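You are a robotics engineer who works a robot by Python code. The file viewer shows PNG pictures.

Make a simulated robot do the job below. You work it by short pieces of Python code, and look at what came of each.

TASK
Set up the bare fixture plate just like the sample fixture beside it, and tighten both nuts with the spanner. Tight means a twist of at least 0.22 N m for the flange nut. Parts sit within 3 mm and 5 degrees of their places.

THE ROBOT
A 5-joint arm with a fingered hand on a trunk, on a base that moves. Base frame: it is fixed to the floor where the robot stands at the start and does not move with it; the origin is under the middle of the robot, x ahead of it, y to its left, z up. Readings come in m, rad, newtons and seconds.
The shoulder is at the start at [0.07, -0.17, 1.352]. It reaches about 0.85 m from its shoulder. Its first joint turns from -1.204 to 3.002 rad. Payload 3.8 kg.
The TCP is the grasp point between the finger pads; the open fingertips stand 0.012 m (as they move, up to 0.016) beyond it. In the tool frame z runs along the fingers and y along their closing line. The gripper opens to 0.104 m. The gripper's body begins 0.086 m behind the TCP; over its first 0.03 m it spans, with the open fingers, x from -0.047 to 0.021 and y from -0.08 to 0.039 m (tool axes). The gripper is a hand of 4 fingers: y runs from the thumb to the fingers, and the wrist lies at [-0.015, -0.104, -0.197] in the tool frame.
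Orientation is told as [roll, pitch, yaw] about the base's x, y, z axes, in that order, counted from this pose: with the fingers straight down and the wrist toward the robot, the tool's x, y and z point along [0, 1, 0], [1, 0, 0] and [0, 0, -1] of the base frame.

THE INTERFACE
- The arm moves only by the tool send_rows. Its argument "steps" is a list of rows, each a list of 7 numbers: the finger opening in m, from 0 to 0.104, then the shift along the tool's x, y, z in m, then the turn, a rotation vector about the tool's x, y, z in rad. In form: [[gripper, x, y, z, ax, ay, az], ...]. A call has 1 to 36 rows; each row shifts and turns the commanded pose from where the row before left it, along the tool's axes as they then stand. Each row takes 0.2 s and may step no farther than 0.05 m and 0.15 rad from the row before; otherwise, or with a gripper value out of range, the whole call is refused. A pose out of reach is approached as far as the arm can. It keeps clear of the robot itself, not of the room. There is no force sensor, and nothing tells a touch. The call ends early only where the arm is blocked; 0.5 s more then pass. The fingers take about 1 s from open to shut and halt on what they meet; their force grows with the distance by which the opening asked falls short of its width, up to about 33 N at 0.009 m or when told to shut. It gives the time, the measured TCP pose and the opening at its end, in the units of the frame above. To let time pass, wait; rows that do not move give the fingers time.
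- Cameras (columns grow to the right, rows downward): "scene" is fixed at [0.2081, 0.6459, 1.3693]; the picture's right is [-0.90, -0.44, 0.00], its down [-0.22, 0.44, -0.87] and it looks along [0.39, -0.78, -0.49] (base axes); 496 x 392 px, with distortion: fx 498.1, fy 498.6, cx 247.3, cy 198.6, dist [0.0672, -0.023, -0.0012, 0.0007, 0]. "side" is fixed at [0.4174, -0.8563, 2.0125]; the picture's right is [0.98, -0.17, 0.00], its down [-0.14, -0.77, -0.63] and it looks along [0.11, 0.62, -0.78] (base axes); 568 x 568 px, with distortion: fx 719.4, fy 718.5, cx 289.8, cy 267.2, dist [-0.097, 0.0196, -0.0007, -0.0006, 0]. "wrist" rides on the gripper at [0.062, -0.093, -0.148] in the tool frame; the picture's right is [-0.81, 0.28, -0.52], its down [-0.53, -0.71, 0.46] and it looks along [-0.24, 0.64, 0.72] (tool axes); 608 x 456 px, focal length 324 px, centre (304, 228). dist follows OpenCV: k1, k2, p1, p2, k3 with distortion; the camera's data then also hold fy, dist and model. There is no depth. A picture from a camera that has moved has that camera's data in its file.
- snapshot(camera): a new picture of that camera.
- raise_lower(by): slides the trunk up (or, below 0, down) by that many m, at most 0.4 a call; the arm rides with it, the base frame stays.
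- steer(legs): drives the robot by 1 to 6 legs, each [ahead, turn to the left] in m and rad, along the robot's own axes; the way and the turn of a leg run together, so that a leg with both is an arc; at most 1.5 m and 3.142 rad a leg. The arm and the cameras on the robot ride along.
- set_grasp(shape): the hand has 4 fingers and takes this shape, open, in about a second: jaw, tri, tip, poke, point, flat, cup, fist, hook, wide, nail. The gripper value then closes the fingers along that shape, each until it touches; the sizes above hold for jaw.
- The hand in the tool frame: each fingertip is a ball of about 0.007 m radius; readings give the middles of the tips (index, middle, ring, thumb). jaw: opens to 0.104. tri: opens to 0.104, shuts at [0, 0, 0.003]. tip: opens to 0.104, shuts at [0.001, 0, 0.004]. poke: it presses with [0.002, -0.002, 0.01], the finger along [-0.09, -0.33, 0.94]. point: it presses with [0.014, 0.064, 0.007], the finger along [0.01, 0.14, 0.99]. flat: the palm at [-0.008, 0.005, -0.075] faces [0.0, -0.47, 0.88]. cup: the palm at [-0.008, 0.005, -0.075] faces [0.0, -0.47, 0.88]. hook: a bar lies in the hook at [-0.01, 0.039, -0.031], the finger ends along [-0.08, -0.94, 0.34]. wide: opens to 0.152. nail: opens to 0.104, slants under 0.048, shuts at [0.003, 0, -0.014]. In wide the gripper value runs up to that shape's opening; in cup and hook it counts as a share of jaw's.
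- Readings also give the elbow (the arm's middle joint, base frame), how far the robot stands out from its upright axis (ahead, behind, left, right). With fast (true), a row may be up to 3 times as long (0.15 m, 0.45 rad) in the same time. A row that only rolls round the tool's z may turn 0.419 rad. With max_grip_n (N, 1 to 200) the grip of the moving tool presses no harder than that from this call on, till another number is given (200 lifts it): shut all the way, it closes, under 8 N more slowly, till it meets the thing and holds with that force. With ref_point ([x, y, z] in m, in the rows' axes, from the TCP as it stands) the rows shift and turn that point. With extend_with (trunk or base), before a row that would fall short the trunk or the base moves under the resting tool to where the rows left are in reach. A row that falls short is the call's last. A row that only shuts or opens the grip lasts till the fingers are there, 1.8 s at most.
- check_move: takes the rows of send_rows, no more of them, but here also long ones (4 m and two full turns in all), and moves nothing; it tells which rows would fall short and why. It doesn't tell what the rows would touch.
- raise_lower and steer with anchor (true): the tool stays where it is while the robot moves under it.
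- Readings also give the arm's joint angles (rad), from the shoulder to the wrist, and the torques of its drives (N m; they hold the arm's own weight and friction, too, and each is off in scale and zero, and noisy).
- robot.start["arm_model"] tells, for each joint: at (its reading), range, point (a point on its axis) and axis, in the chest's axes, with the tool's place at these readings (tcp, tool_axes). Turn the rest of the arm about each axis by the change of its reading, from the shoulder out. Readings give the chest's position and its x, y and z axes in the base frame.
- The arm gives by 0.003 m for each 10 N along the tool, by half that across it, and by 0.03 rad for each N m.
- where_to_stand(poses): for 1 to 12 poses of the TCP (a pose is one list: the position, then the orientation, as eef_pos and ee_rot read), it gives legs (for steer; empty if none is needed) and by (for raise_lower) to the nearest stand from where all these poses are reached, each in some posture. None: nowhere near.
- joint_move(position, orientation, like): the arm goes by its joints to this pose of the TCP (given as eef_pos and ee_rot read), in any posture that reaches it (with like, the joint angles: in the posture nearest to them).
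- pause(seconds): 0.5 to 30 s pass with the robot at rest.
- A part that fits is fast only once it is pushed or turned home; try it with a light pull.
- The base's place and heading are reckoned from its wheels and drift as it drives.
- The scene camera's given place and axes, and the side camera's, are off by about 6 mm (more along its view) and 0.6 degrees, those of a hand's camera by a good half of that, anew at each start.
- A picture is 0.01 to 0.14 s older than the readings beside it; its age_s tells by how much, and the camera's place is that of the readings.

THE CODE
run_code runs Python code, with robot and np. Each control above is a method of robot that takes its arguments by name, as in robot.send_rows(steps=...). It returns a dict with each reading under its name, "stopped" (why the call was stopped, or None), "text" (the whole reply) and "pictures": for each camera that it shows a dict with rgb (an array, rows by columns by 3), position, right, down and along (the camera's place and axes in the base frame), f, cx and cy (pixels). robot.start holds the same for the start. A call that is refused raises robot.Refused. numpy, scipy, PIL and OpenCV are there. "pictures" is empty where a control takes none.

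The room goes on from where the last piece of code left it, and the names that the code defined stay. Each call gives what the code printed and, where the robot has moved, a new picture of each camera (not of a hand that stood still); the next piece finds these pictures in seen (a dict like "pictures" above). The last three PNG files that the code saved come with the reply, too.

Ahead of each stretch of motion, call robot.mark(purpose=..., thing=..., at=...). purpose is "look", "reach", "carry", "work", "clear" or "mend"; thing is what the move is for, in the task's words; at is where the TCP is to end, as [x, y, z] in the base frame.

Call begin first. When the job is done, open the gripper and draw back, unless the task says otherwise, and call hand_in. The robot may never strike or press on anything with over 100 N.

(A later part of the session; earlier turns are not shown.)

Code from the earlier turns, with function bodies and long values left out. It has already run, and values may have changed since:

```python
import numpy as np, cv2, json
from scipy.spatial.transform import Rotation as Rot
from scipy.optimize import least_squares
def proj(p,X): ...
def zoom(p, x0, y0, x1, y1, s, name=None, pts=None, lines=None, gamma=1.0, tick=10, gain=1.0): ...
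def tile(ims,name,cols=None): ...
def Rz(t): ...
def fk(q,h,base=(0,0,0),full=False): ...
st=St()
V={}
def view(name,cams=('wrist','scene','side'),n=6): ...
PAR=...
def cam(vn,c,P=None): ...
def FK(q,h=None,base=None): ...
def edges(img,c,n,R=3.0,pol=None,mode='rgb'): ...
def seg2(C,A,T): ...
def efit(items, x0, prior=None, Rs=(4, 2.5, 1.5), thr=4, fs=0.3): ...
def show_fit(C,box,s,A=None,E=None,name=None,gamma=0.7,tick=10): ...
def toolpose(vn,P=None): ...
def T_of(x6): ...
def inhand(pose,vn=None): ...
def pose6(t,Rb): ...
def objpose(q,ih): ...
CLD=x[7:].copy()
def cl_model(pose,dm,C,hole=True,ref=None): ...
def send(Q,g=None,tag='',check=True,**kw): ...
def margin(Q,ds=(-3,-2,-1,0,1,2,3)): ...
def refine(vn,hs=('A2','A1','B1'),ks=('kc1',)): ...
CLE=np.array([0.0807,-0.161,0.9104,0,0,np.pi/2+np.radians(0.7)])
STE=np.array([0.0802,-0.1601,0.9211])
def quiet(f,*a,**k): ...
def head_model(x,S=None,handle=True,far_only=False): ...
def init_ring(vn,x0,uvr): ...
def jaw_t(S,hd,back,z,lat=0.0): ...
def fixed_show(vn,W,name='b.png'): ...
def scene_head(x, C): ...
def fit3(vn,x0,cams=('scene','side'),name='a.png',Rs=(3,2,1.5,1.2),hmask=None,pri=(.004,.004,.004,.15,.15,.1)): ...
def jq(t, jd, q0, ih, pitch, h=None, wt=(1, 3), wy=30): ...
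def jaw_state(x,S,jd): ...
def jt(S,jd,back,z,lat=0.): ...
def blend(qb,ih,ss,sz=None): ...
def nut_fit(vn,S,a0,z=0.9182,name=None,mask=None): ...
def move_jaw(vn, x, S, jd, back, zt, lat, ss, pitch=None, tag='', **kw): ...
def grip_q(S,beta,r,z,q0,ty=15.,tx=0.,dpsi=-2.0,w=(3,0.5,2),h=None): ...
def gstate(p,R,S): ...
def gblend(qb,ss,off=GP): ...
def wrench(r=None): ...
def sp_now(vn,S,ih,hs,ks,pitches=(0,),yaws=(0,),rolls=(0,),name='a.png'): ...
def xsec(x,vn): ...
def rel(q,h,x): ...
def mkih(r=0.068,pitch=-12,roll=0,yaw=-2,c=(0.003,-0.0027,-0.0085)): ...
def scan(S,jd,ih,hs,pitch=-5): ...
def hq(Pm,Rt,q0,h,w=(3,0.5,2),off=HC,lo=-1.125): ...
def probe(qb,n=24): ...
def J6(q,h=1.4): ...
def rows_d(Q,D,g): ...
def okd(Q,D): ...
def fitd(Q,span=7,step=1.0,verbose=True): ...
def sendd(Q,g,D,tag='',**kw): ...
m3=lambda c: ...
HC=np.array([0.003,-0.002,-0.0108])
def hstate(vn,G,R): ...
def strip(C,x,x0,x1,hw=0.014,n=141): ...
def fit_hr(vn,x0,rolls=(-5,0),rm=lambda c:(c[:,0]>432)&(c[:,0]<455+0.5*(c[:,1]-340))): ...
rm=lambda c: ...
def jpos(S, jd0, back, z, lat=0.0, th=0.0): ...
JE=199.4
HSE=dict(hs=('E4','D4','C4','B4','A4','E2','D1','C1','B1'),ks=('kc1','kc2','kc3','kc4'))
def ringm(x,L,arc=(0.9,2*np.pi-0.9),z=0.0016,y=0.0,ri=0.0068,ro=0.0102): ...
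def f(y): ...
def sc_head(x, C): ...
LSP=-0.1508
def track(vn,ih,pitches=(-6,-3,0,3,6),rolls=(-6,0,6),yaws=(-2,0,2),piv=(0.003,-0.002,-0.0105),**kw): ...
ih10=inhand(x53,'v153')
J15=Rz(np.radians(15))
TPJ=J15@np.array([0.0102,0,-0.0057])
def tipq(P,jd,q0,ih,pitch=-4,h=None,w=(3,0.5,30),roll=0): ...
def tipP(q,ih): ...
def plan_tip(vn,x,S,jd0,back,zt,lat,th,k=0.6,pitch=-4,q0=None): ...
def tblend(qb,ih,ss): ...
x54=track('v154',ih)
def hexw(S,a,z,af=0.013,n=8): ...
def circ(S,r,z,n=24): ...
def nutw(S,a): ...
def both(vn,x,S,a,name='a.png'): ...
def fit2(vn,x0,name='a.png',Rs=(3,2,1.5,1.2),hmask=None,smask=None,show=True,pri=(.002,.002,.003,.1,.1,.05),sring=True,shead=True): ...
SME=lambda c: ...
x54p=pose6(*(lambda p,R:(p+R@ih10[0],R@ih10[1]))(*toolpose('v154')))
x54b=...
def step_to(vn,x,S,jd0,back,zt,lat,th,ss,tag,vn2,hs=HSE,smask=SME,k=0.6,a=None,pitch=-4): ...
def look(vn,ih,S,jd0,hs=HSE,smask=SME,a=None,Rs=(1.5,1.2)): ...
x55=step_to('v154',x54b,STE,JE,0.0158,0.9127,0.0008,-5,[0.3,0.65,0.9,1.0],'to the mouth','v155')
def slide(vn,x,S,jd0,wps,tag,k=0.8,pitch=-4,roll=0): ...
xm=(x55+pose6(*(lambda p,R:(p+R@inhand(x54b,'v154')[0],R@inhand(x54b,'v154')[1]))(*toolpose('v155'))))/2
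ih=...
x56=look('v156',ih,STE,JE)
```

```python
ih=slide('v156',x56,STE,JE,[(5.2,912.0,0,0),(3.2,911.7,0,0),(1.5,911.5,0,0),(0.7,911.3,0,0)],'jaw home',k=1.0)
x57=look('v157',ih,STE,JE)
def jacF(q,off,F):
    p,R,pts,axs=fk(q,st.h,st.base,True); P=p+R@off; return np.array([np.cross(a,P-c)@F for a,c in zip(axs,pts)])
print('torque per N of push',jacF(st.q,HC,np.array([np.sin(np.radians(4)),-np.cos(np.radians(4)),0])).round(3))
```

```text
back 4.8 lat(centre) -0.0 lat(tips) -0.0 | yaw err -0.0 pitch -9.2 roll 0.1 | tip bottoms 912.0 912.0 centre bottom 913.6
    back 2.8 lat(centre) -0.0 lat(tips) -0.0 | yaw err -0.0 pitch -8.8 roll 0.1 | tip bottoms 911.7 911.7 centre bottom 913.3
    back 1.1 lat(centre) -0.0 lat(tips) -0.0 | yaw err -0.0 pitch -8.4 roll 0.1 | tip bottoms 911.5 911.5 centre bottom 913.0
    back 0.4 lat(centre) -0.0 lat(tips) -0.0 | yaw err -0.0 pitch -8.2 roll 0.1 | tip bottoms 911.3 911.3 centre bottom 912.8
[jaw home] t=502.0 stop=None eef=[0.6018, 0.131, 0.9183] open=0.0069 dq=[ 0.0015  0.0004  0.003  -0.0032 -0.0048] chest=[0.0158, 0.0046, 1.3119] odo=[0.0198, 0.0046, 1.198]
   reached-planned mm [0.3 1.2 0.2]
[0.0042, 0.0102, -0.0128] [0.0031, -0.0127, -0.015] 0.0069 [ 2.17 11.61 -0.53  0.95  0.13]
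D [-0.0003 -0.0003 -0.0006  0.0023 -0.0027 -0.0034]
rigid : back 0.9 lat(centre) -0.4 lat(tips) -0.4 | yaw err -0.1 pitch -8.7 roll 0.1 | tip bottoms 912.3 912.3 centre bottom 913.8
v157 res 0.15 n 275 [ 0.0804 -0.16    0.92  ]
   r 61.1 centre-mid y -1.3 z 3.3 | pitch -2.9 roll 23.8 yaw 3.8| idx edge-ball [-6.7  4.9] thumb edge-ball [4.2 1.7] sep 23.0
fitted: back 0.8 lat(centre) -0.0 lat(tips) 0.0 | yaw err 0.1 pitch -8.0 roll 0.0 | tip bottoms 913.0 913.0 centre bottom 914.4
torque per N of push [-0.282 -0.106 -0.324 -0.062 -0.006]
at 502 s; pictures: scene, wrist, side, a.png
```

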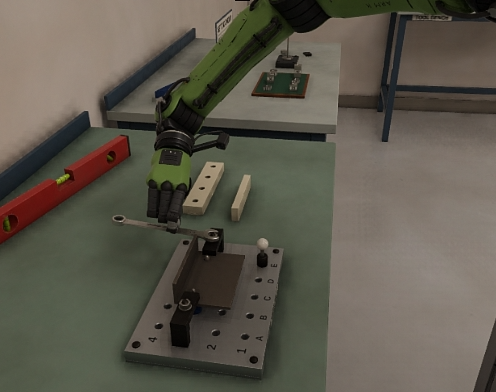

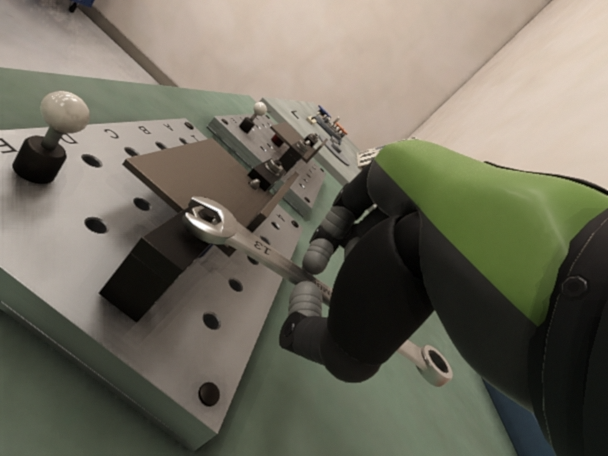

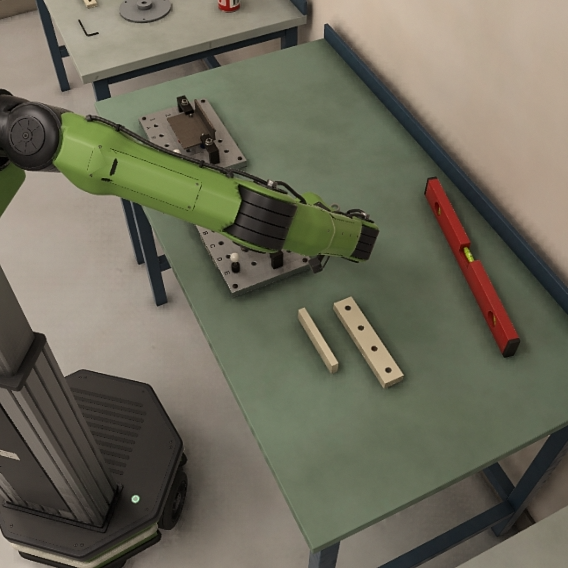

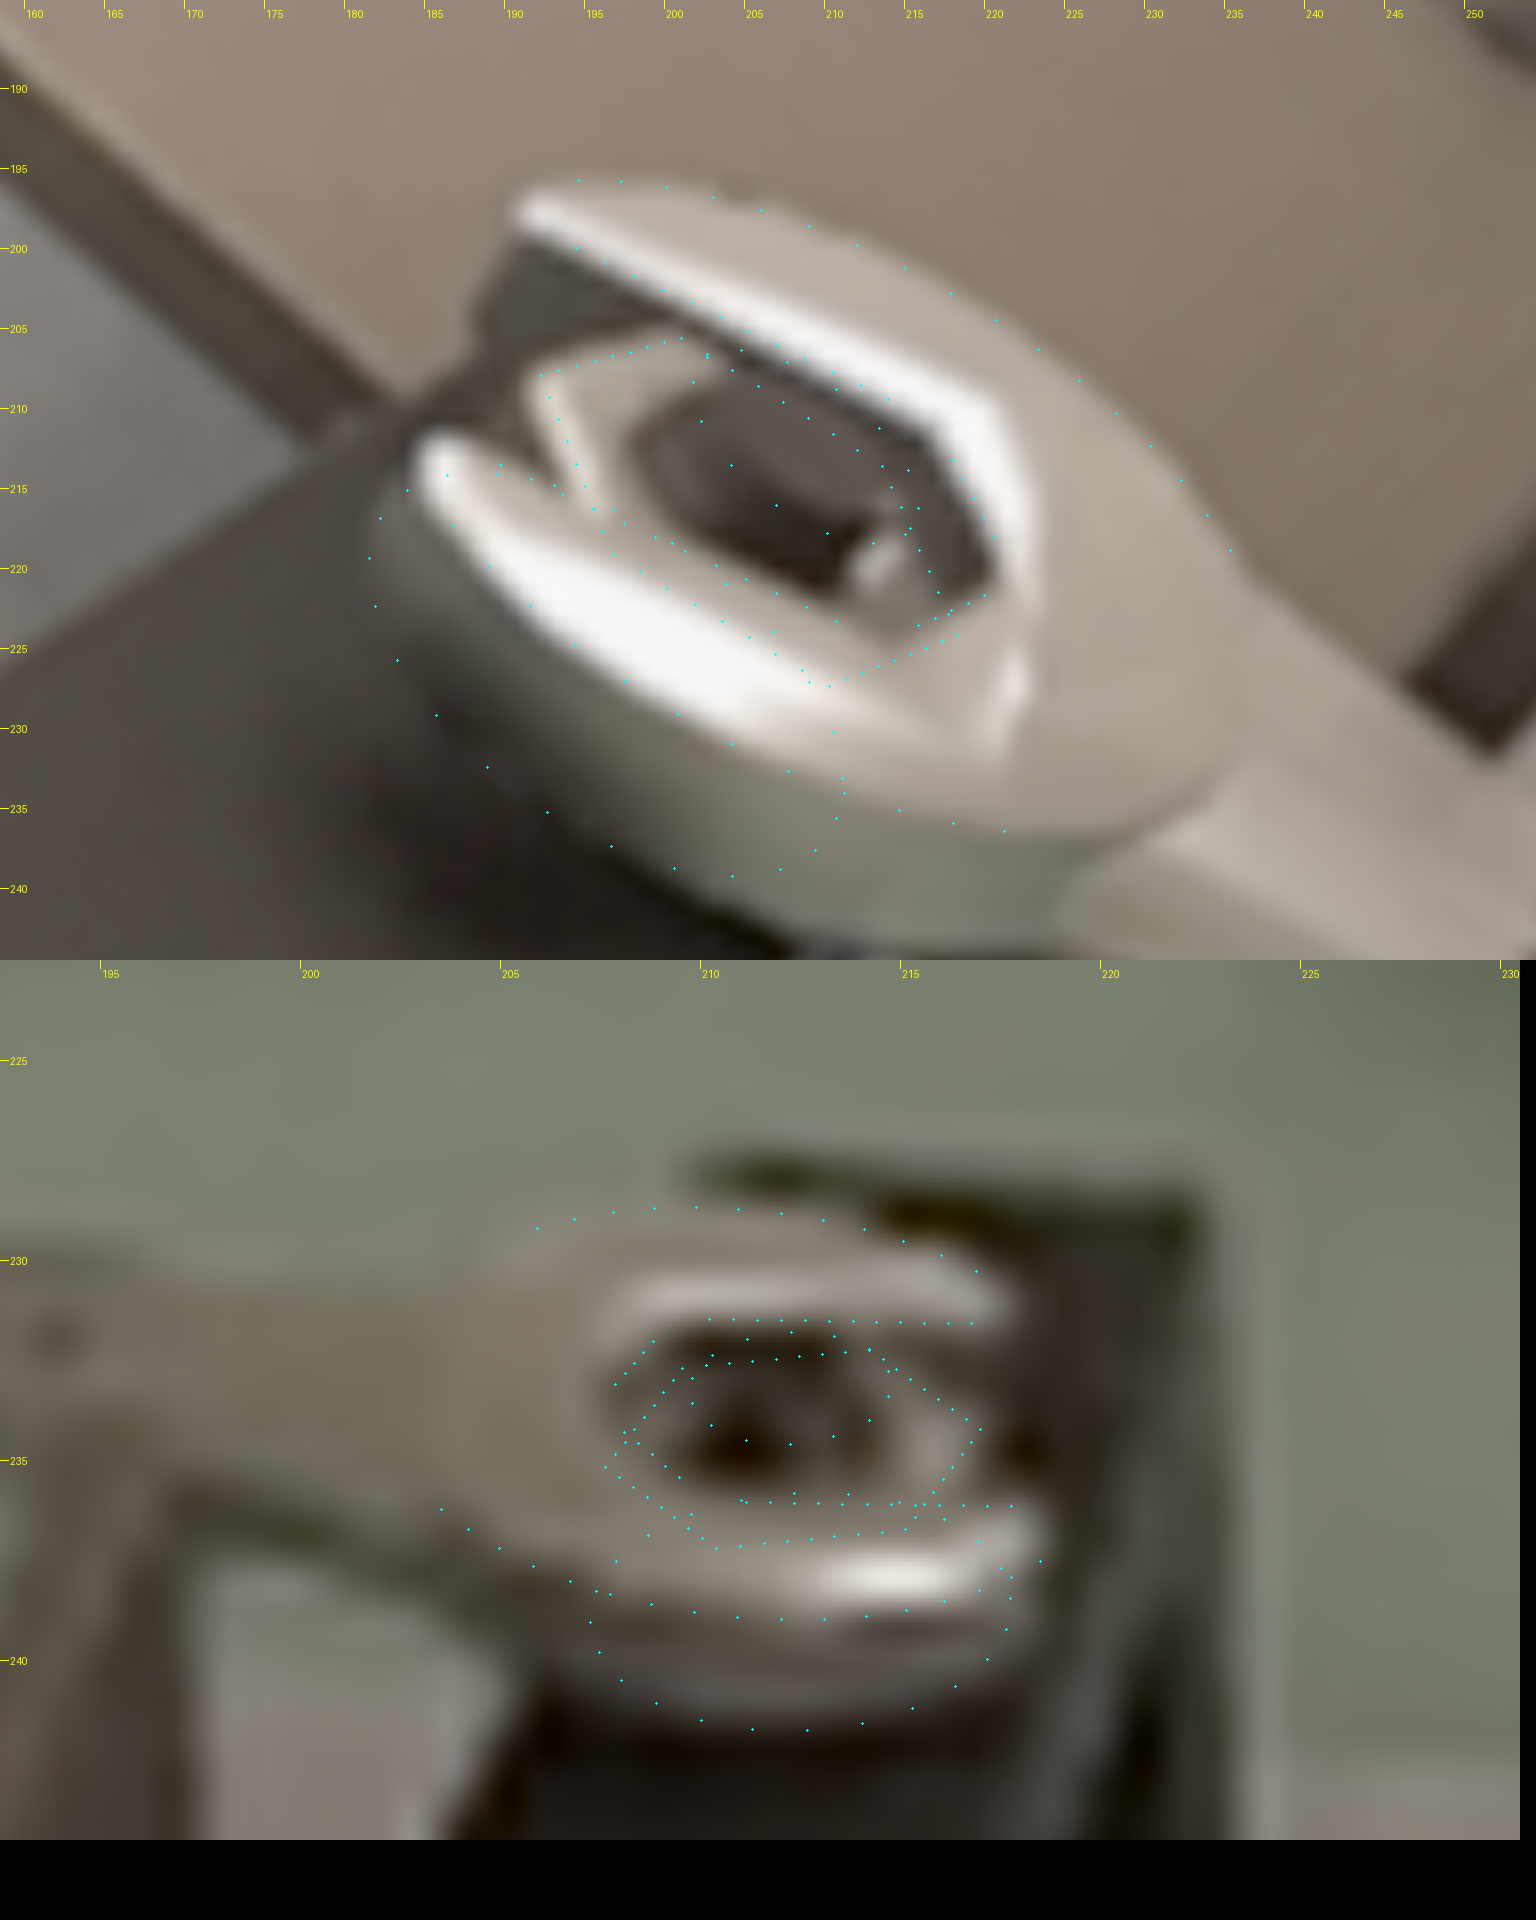

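```python
class Stroke:
    def __init__(s,vn,x,S):
        s.S=S; s.ih=inhand(x,vn); p,R=FK(st.q); s.P=p+R@HC; s.n=R@s.ih[1][:,2]; s.nt=s.ih[1][:,2]; s.phi=0.; s.q0=st.q.copy(); s.tau0=wrench().copy(); s.x0=x; s.vn0=vn
        pr,Rr=toolpose(vn); s.Pm=pr+Rr@HC; s.C=np.r_[S[:2],0]+(s.P-s.Pm)*[1,1,0]; s.r=np.linalg.norm((s.P-s.C)[:2]); s.R0=R
    def q(s,phi,q0,h=None,dz=0.,dr=0.):
        Z=Rz(-np.radians(phi)); d=Z@(s.P-s.C); d[:2]*=1+dr/s.r; P=s.C+d+[0,0,dz]; n=Z@s.n
        def f(q): p,R=FK(q,h); return np.r_[(p+R@HC-P)*1000,(R@s.nt-n)*10]
        return least_squares(f,q0,xtol=1e-11,ftol=1e-11).x
    def path(s,phis,**kw):
        q=st.q; Q=[]
        for a in phis: q=s.q(a,q,**kw); Q.append(q)
        return np.array(Q)
    def hyaw(s,q): return np.degrees(Rot.from_matrix(FK(q)[1]@s.R0.T).as_rotvec()[2])
    def force(s):
        d=(s.P-s.C); b=np.arctan2(d[1],d[0])-np.radians(s.phi); j=jacF(st.q,HC,np.array([np.sin(b),-np.cos(b),0])); dt=wrench()-s.tau0
        return 'torque change %s per N %s -> F %.1f N'%(dt.round(2),j.round(2),(j[[0,2,3]]@dt[[0,2,3]])/(j[[0,2,3]]@j[[0,2,3]]))
    def report(s,vn,x):
        pr,Rr=toolpose(vn); d=pr+Rr@HC-np.r_[s.S[:2],0]; d0=s.Pm-np.r_[s.S[:2],0]; a=np.degrees(np.arctan2(d0[1],d0[0])-np.arctan2(d[1],d[0]))
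        R=T_of(x)[1]; R0=T_of(s.x0)[1]; sp=-((np.degrees(np.arctan2(R[1,0],R[0,0])-np.arctan2(R0[1,0],R0[0,0]))+180)%360-180)
        print('commanded %.1f deg, hand went %.1f, spanner turned %.1f; r %.1f; hand dz %.1f dr %.1f'%(s.phi,a,sp,s.r*1000,(d[2]-d0[2])*1000,(np.linalg.norm(d[:2])-np.linalg.norm(d0[:2]))*1000)); print(s.force())
def look_on(vn,xprev,S,jd0,turns=(0,2,4,6),hs=HSE,smask=SME):
    view(vn); quiet(refine,vn,**hs); print('D',PAR['D'+vn]); best=None; t,R=T_of(xprev); c=np.r_[S[:2],0]
    Cw,Cs=cam(vn,'wrist'),cam(vn,'scene'); sc=[]
    for a in np.arange(min(turns),max(turns)+.1,0.7):
        for pt in (-3,-1.5,0,1.5,3):
            Z=Rz(-np.radians(a)); x=pose6(c+Z@(t-c),Z@R@Rot.from_euler('y',-pt,degrees=True).as_matrix()); s=0
            for C,(A,T) in ((Cw,head_model(x,handle=False)),(Cw,ringm(x,LSP)),(Cs,ringm(x,LSP,arc=(2.0,4.6)))):
                cc,n=seg2(C,A,T); s+=np.minimum(edges(C['rgb'],cc,n,1.2)[1],25).mean()
            sc.append((s,x))
    sc.sort(key=lambda a:-a[0])
    for s,x in sc[:4]:
        y=fit2(vn,x,Rs=(2.5,1.5,1.2),smask=smask,pri=(.001,.001,.001,.06,.06,.03),show=False)
        if best is None or fit2.sc<best[0]: best=(fit2.sc,y)
    y=best[1]; print(xsec(y,vn)); print('fitted:',jaw_state(y,S,jd0)); Rj=T_of(y)[1]@J15; both(vn,y,S,np.degrees(np.arctan2(Rj[1,0],Rj[0,0]))-150+2.5)
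    A=ringm(y,LSP)[0]; ims=[]
    for C,hw,s in ((Cw,40,7),(Cs,20,14)):
        u,w=proj(C,A).mean(0).astype(int); ims.append(show_fit(C,(u-hw,w-hw,u+hw,w+hw),s,A,gamma=.65))
    tile(ims+[zoom(Cw,275,240,355,320,7,gamma=.6)],'b.png'); return y
SK=Stroke('v157',x57,STE); SK.tau0=np.array([2.25,11.7,-0.65,0.8,0.1])
for a in (7,15,25): q=SK.q(a,st.q); print(a,q.round(3),'hand yaw',SK.hyaw(q).round(1))
Q=SK.path([1,2.5,4.2,5.8,7]); margin(Q)
r=send(Q,0.0,tag='stroke'); SK.phi=7; print(r['fingertips'][0],r['fingertips'][3],r['opening'],wrench().round(2))
x58=look_on('v158',x57,STE,JE,turns=(0,8)); SK.report('v158',x58)
```

```text
7 [-0.8    1.402  1.176  1.087  0.771] hand yaw 1.1
15 [-0.825  1.42   1.16   1.11   0.757] hand yaw 2.5
25 [-0.86   1.445  1.144  1.14   0.739] hand yaw 4.6
margin  -3:ok -2:ok -1:ok 0:ok 1:ok 2:ok 3:ok
[stroke] t=503.2 stop=None eef=[0.6029, 0.1235, 0.9178] open=0.0069 dq=[-0.0007  0.0008  0.0063 -0.0052  0.002 ] chest=[0.0165, 0.0051, 1.3119] odo=[0.0198, 0.0047, 1.198]
   reached-planned mm [-1.   1.5 -0.3]
[0.0042, 0.0102, -0.0128] [0.0031, -0.0127, -0.015] 0.0069 [ 1.07 10.49 -1.24  1.04  0.06]
D [ 0.0006  0.0004  0.0001  0.0011 -0.0037 -0.001 ]
r 60.6 centre-mid y -1.1 z 4.1 | pitch -5.8 roll 23.1 yaw 10.0| idx edge-ball [-6.7  5.6] thumb edge-ball [4.4 2.6] sep 23.0
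fitted: back 0.9 lat(centre) 0.1 lat(tips) -0.8 | yaw err -5.6 pitch -7.7 roll 0.1 | tip bottoms 913.0 913.0 centre bottom 914.4
commanded 7.0 deg, hand went 6.1, spanner turned 5.7; r 61.7; hand dz 0.2 dr -0.3
torque change [-1.18 -1.21 -0.59  0.24 -0.04] per N [-0.31 -0.14 -0.29 -0.04 -0.  ] -> F 2.9 N
at 503 s; pictures: scene, wrist, side, a.png, b.png
```

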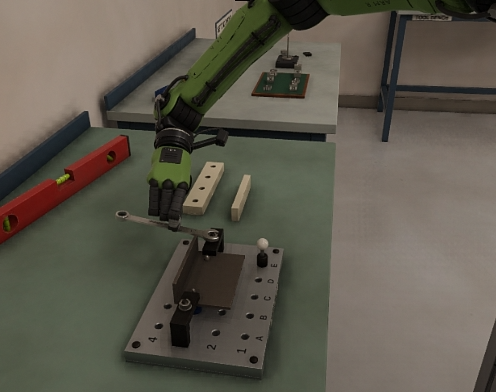

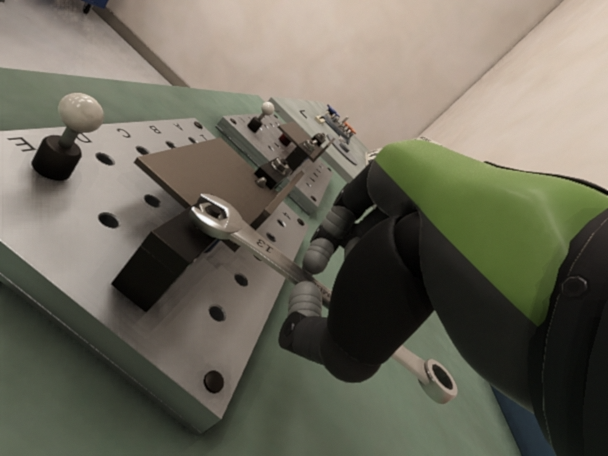

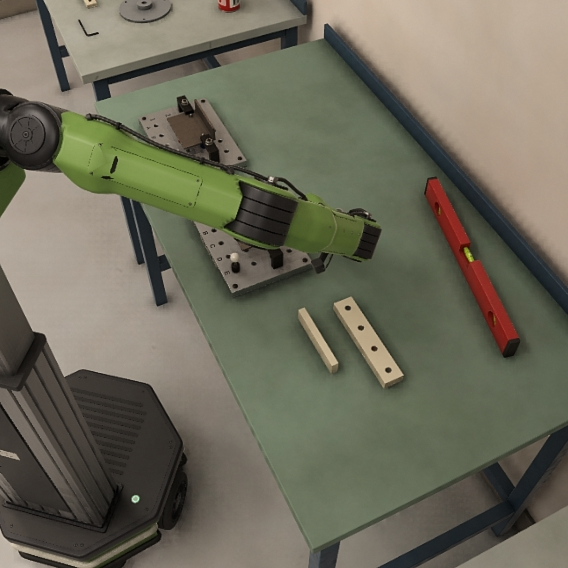

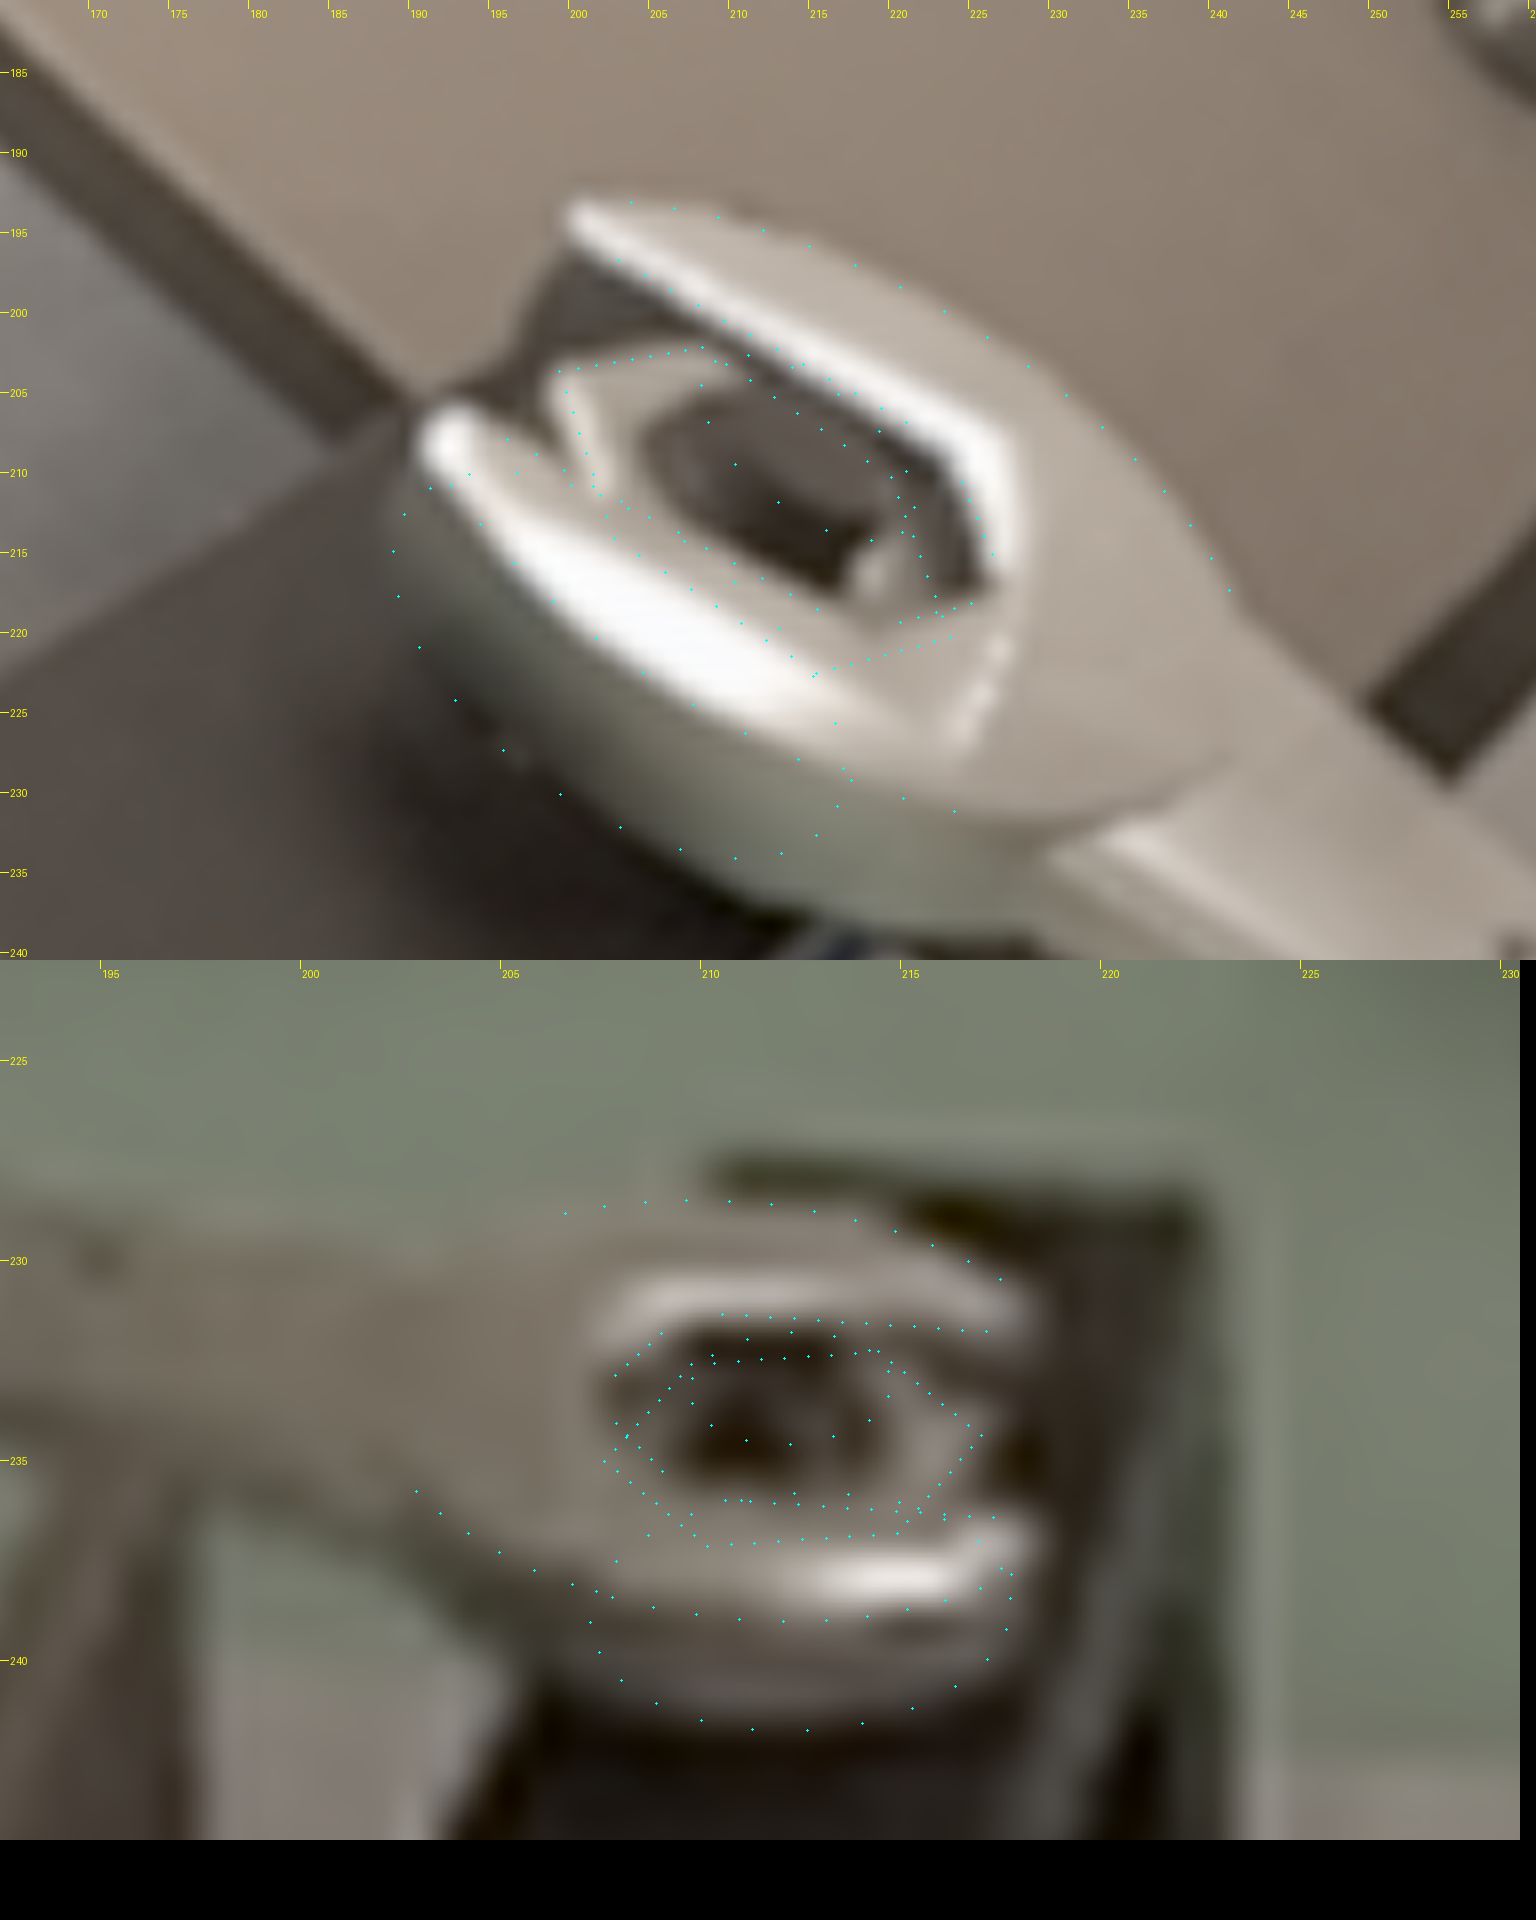

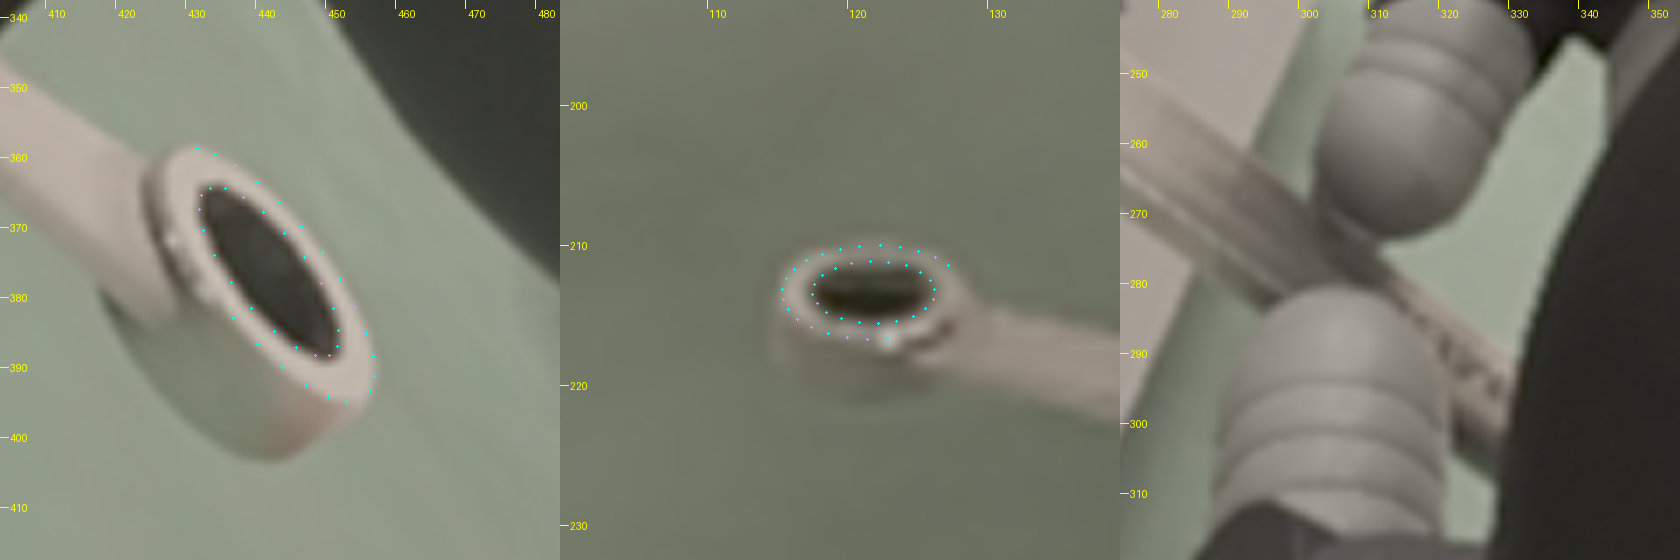

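```python
def clamp_yaw(vn,CL,S,name=None,cams=('wrist','scene'),xmax=0.0):
    # clamp edges away from the spanner's head; turn about the stud and small shift free
    def mod(x,C):
        A,T=cl_model(np.r_[x[:2],CL[2:5],x[2]],CLD,C,False,CL); A0,_=cl_model(CL,CLD,C,False,CL); t,R=T_of(CL); loc=(A0-t)@R
        k=(loc[:,0]<xmax)&(np.linalg.norm(proj(C,A0)-proj(C,np.r_[S[:2],0.918]),axis=1)>0.018*C['f']/np.linalg.norm(t-C['position'])); return A[k],T[k]
    out=[]; ims=[]
    for c in cams:
        C=cam(vn,c); y=efit([(C,mod,None)],CL[[0,1,5]],[.0003,.0003,.08],Rs=(3,2,1.2),thr=2); out.append('%s yaw off %.2f (res %.2f n %d) shift %s'%(c,(np.degrees(y[2])+45)%90-45,efit.res,efit.n,((y[:2]-CL[:2])*1000).round(1)))
        u,w=proj(C,CL[:3]-[0,0,0.01])[0].astype(int); hw={'wrist':100,'scene':32,'side':28}[c]; ims.append(show_fit(C,(u-hw,w-hw,u+hw,w+hw),640//(2*hw)+1,mod(y,C)[0],gamma=.5,tick=20))
    print(vn,out)
    if name: tile(ims,name)
for vn in ('v155','v157'): clamp_yaw(vn,CLE,STE)
clamp_yaw('v158',CLE,STE,'a.png')
def diffim(a,b,c,box,s):
    A=np.asarray(V[a][c]['rgb']).astype(float); B=np.asarray(V[b][c]['rgb']).astype(float); B*=A.mean()/B.mean()
    return zoom(dict(rgb=np.clip(128+4*(B-A),0,255)),*box,s)
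tile([diffim('v157','v158','scene',(165,215,245,335),8)],'b.png')
```

```text
v155 ['wrist yaw off 0.79 (res 0.13 n 52) shift [-0.6  0.3]', 'scene yaw off 0.67 (res 0.07 n 18) shift [-0.1  0.1]']
v157 ['wrist yaw off 1.25 (res 0.16 n 52) shift [-0.8  0.1]', 'scene yaw off 0.65 (res 0.06 n 18) shift [-0.1  0.1]']
v158 ['wrist yaw off 0.73 (res 0.14 n 52) shift [-0.5  0. ]', 'scene yaw off 0.57 (res 0.06 n 18) shift [-0.1  0. ]']
at 503 s; pictures: a.png, b.png
```

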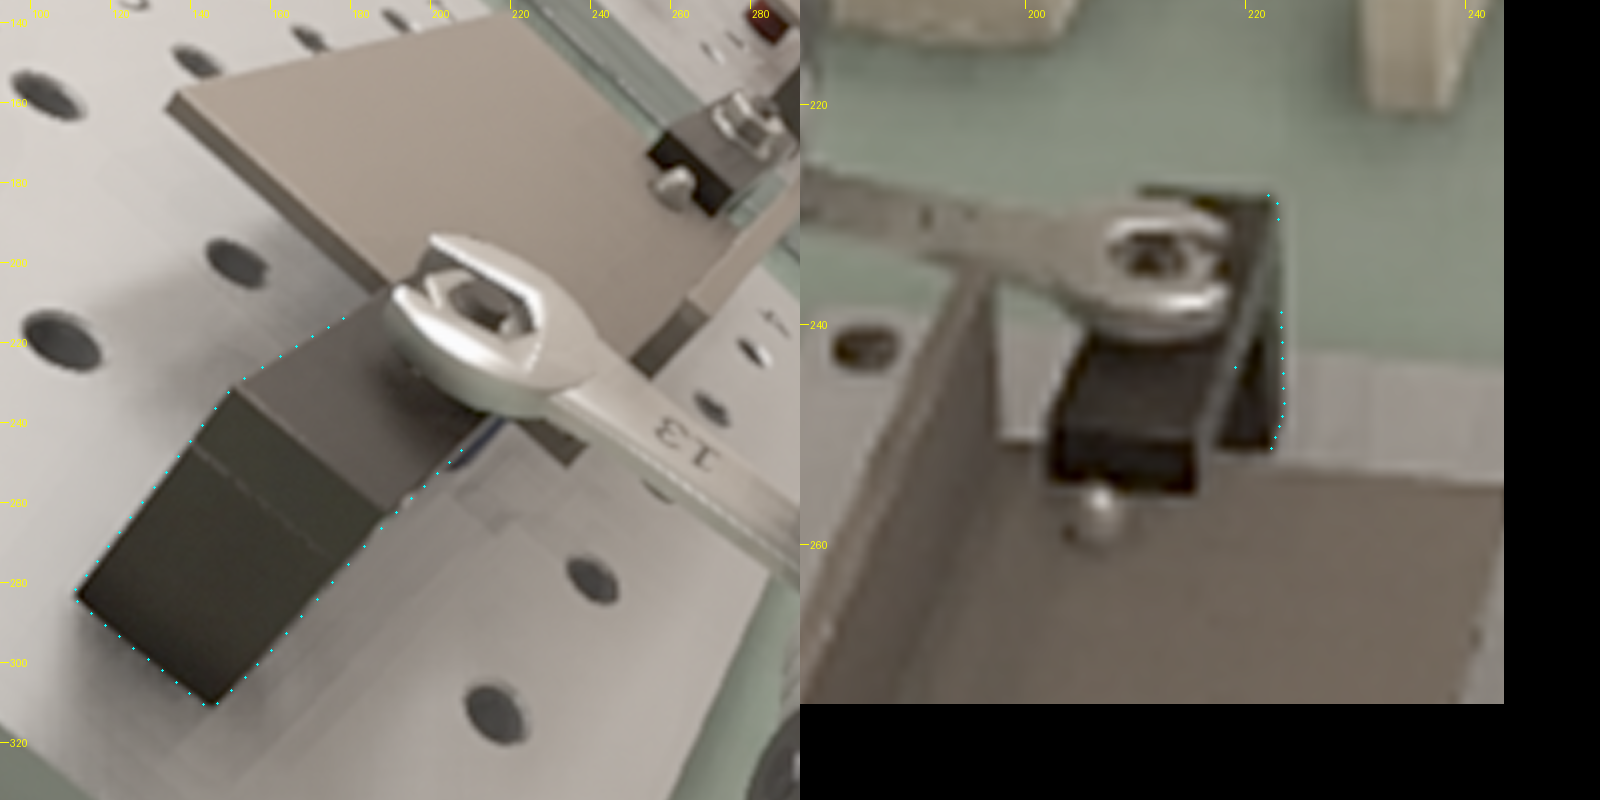

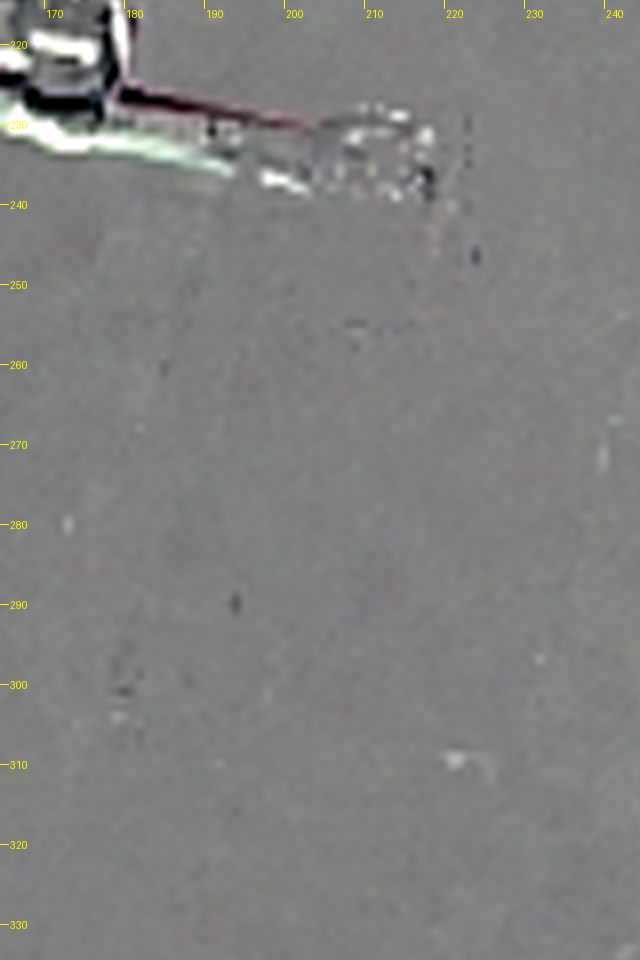

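```python
def sq(s,phi,q0,lev=0.,h=None,dz=0.,dr=0.):
    Rj=T_of(s.x0)[1]@J15; ey=Rj[:,1]*[1,1,0]; ey/=np.linalg.norm(ey); L=Rot.from_rotvec(-np.radians(lev)*ey).as_matrix(); C=s.C+[0,0,0.9165+(s.P-s.Pm)[2]]
    Z=Rz(-np.radians(phi))@L; d=Z@(s.P-C); d[:2]*=1+dr/s.r; P=C+d+[0,0,dz]; n=Z@s.n
    def f(q): p,R=FK(q,h); return np.r_[(p+R@HC-P)*1000,(R@s.nt-n)*10]
    return least_squares(f,q0,xtol=1e-11,ftol=1e-11).x
def spath(s,pl,**kw):
    q=st.q; Q=[]
    for a,l in pl: q=sq(s,a,q,l,**kw); Q.append(q)
    return np.array(Q)
for a,l in ((7,0),(15,5),(15,7),(25,12),(30,14)): q=sq(SK,a,st.q,l); print(a,l,q.round(3),'hand yaw',SK.hyaw(q).round(1))
Q=spath(SK,[(8.2,0.7),(10,1.9),(12,3.1),(13.8,4.2),(15,5)]); margin(Q)
r=send(Q,0.0,tag='stroke'); SK.phi=15; print(r['fingertips'][0],r['fingertips'][3],r['opening'],wrench().round(2))
t_,R_=T_of(x58); x59=look_on('v159',pose6(t_,R_@Rot.from_euler('y',-3.5,degrees=True).as_matrix()),STE,JE,turns=(0,9)); SK.report('v159',x59); clamp_yaw('v159',CLE,STE)
```

```text
7 0 [-0.8    1.402  1.176  1.087  0.771] hand yaw 1.1
15 5 [-0.8    1.382  1.156  1.076  0.873] hand yaw -3.7
15 7 [-0.793  1.371  1.156  1.061  0.918] hand yaw -6.0
25 12 [-0.787  1.337  1.125  1.072  1.01 ] hand yaw -10.6
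30 14 [-0.781  1.318  1.108  1.087  1.042] hand yaw -12.3
margin  -3:ok -2:ok -1:ok 0:ok 1:ok 2:ok 3:ok
[stroke] t=504.5 stop=None eef=[0.6067, 0.1152, 0.9135] open=0.0071 dq=[ 0.0017  0.0017  0.0007  0.0029 -0.0036] chest=[0.0164, 0.0052, 1.3119] odo=[0.0198, 0.0046, 1.198]
   reached-planned mm [0.2 1.2 1.2]
[0.0031, 0.0116, -0.0131] [0.0043, -0.0131, -0.0148] 0.0071 [ 0.92 10.13 -0.84  0.79  0.13]
D [-0.0005  0.0002 -0.0008  0.0022 -0.0039 -0.0029]
r 60.7 centre-mid y -1.6 z 4.0 | pitch -7.6 roll 22.2 yaw 13.2| idx edge-ball [-8.1  5.6] thumb edge-ball [4.9 2.3] sep 24.8
fitted: back 0.6 lat(centre) 0.4 lat(tips) -2.1 | yaw err -14.1 pitch -3.4 roll -0.6 | tip bottoms 913.6 913.8 centre bottom 914.3
commanded 15.0 deg, hand went 14.5, spanner turned 14.1; r 61.7; hand dz -4.4 dr 0.2
torque change [-1.33 -1.57 -0.19 -0.01  0.03] per N [-0.34 -0.17 -0.26 -0.02 -0.  ] -> F 2.7 N
v159 ['wrist yaw off 0.78 (res 0.10 n 51) shift [-0.8 -0. ]', 'scene yaw off 0.50 (res 0.06 n 18) shift [-0.1  0. ]']
at 504 s; pictures: scene, wrist, side, a.png, b.png
```

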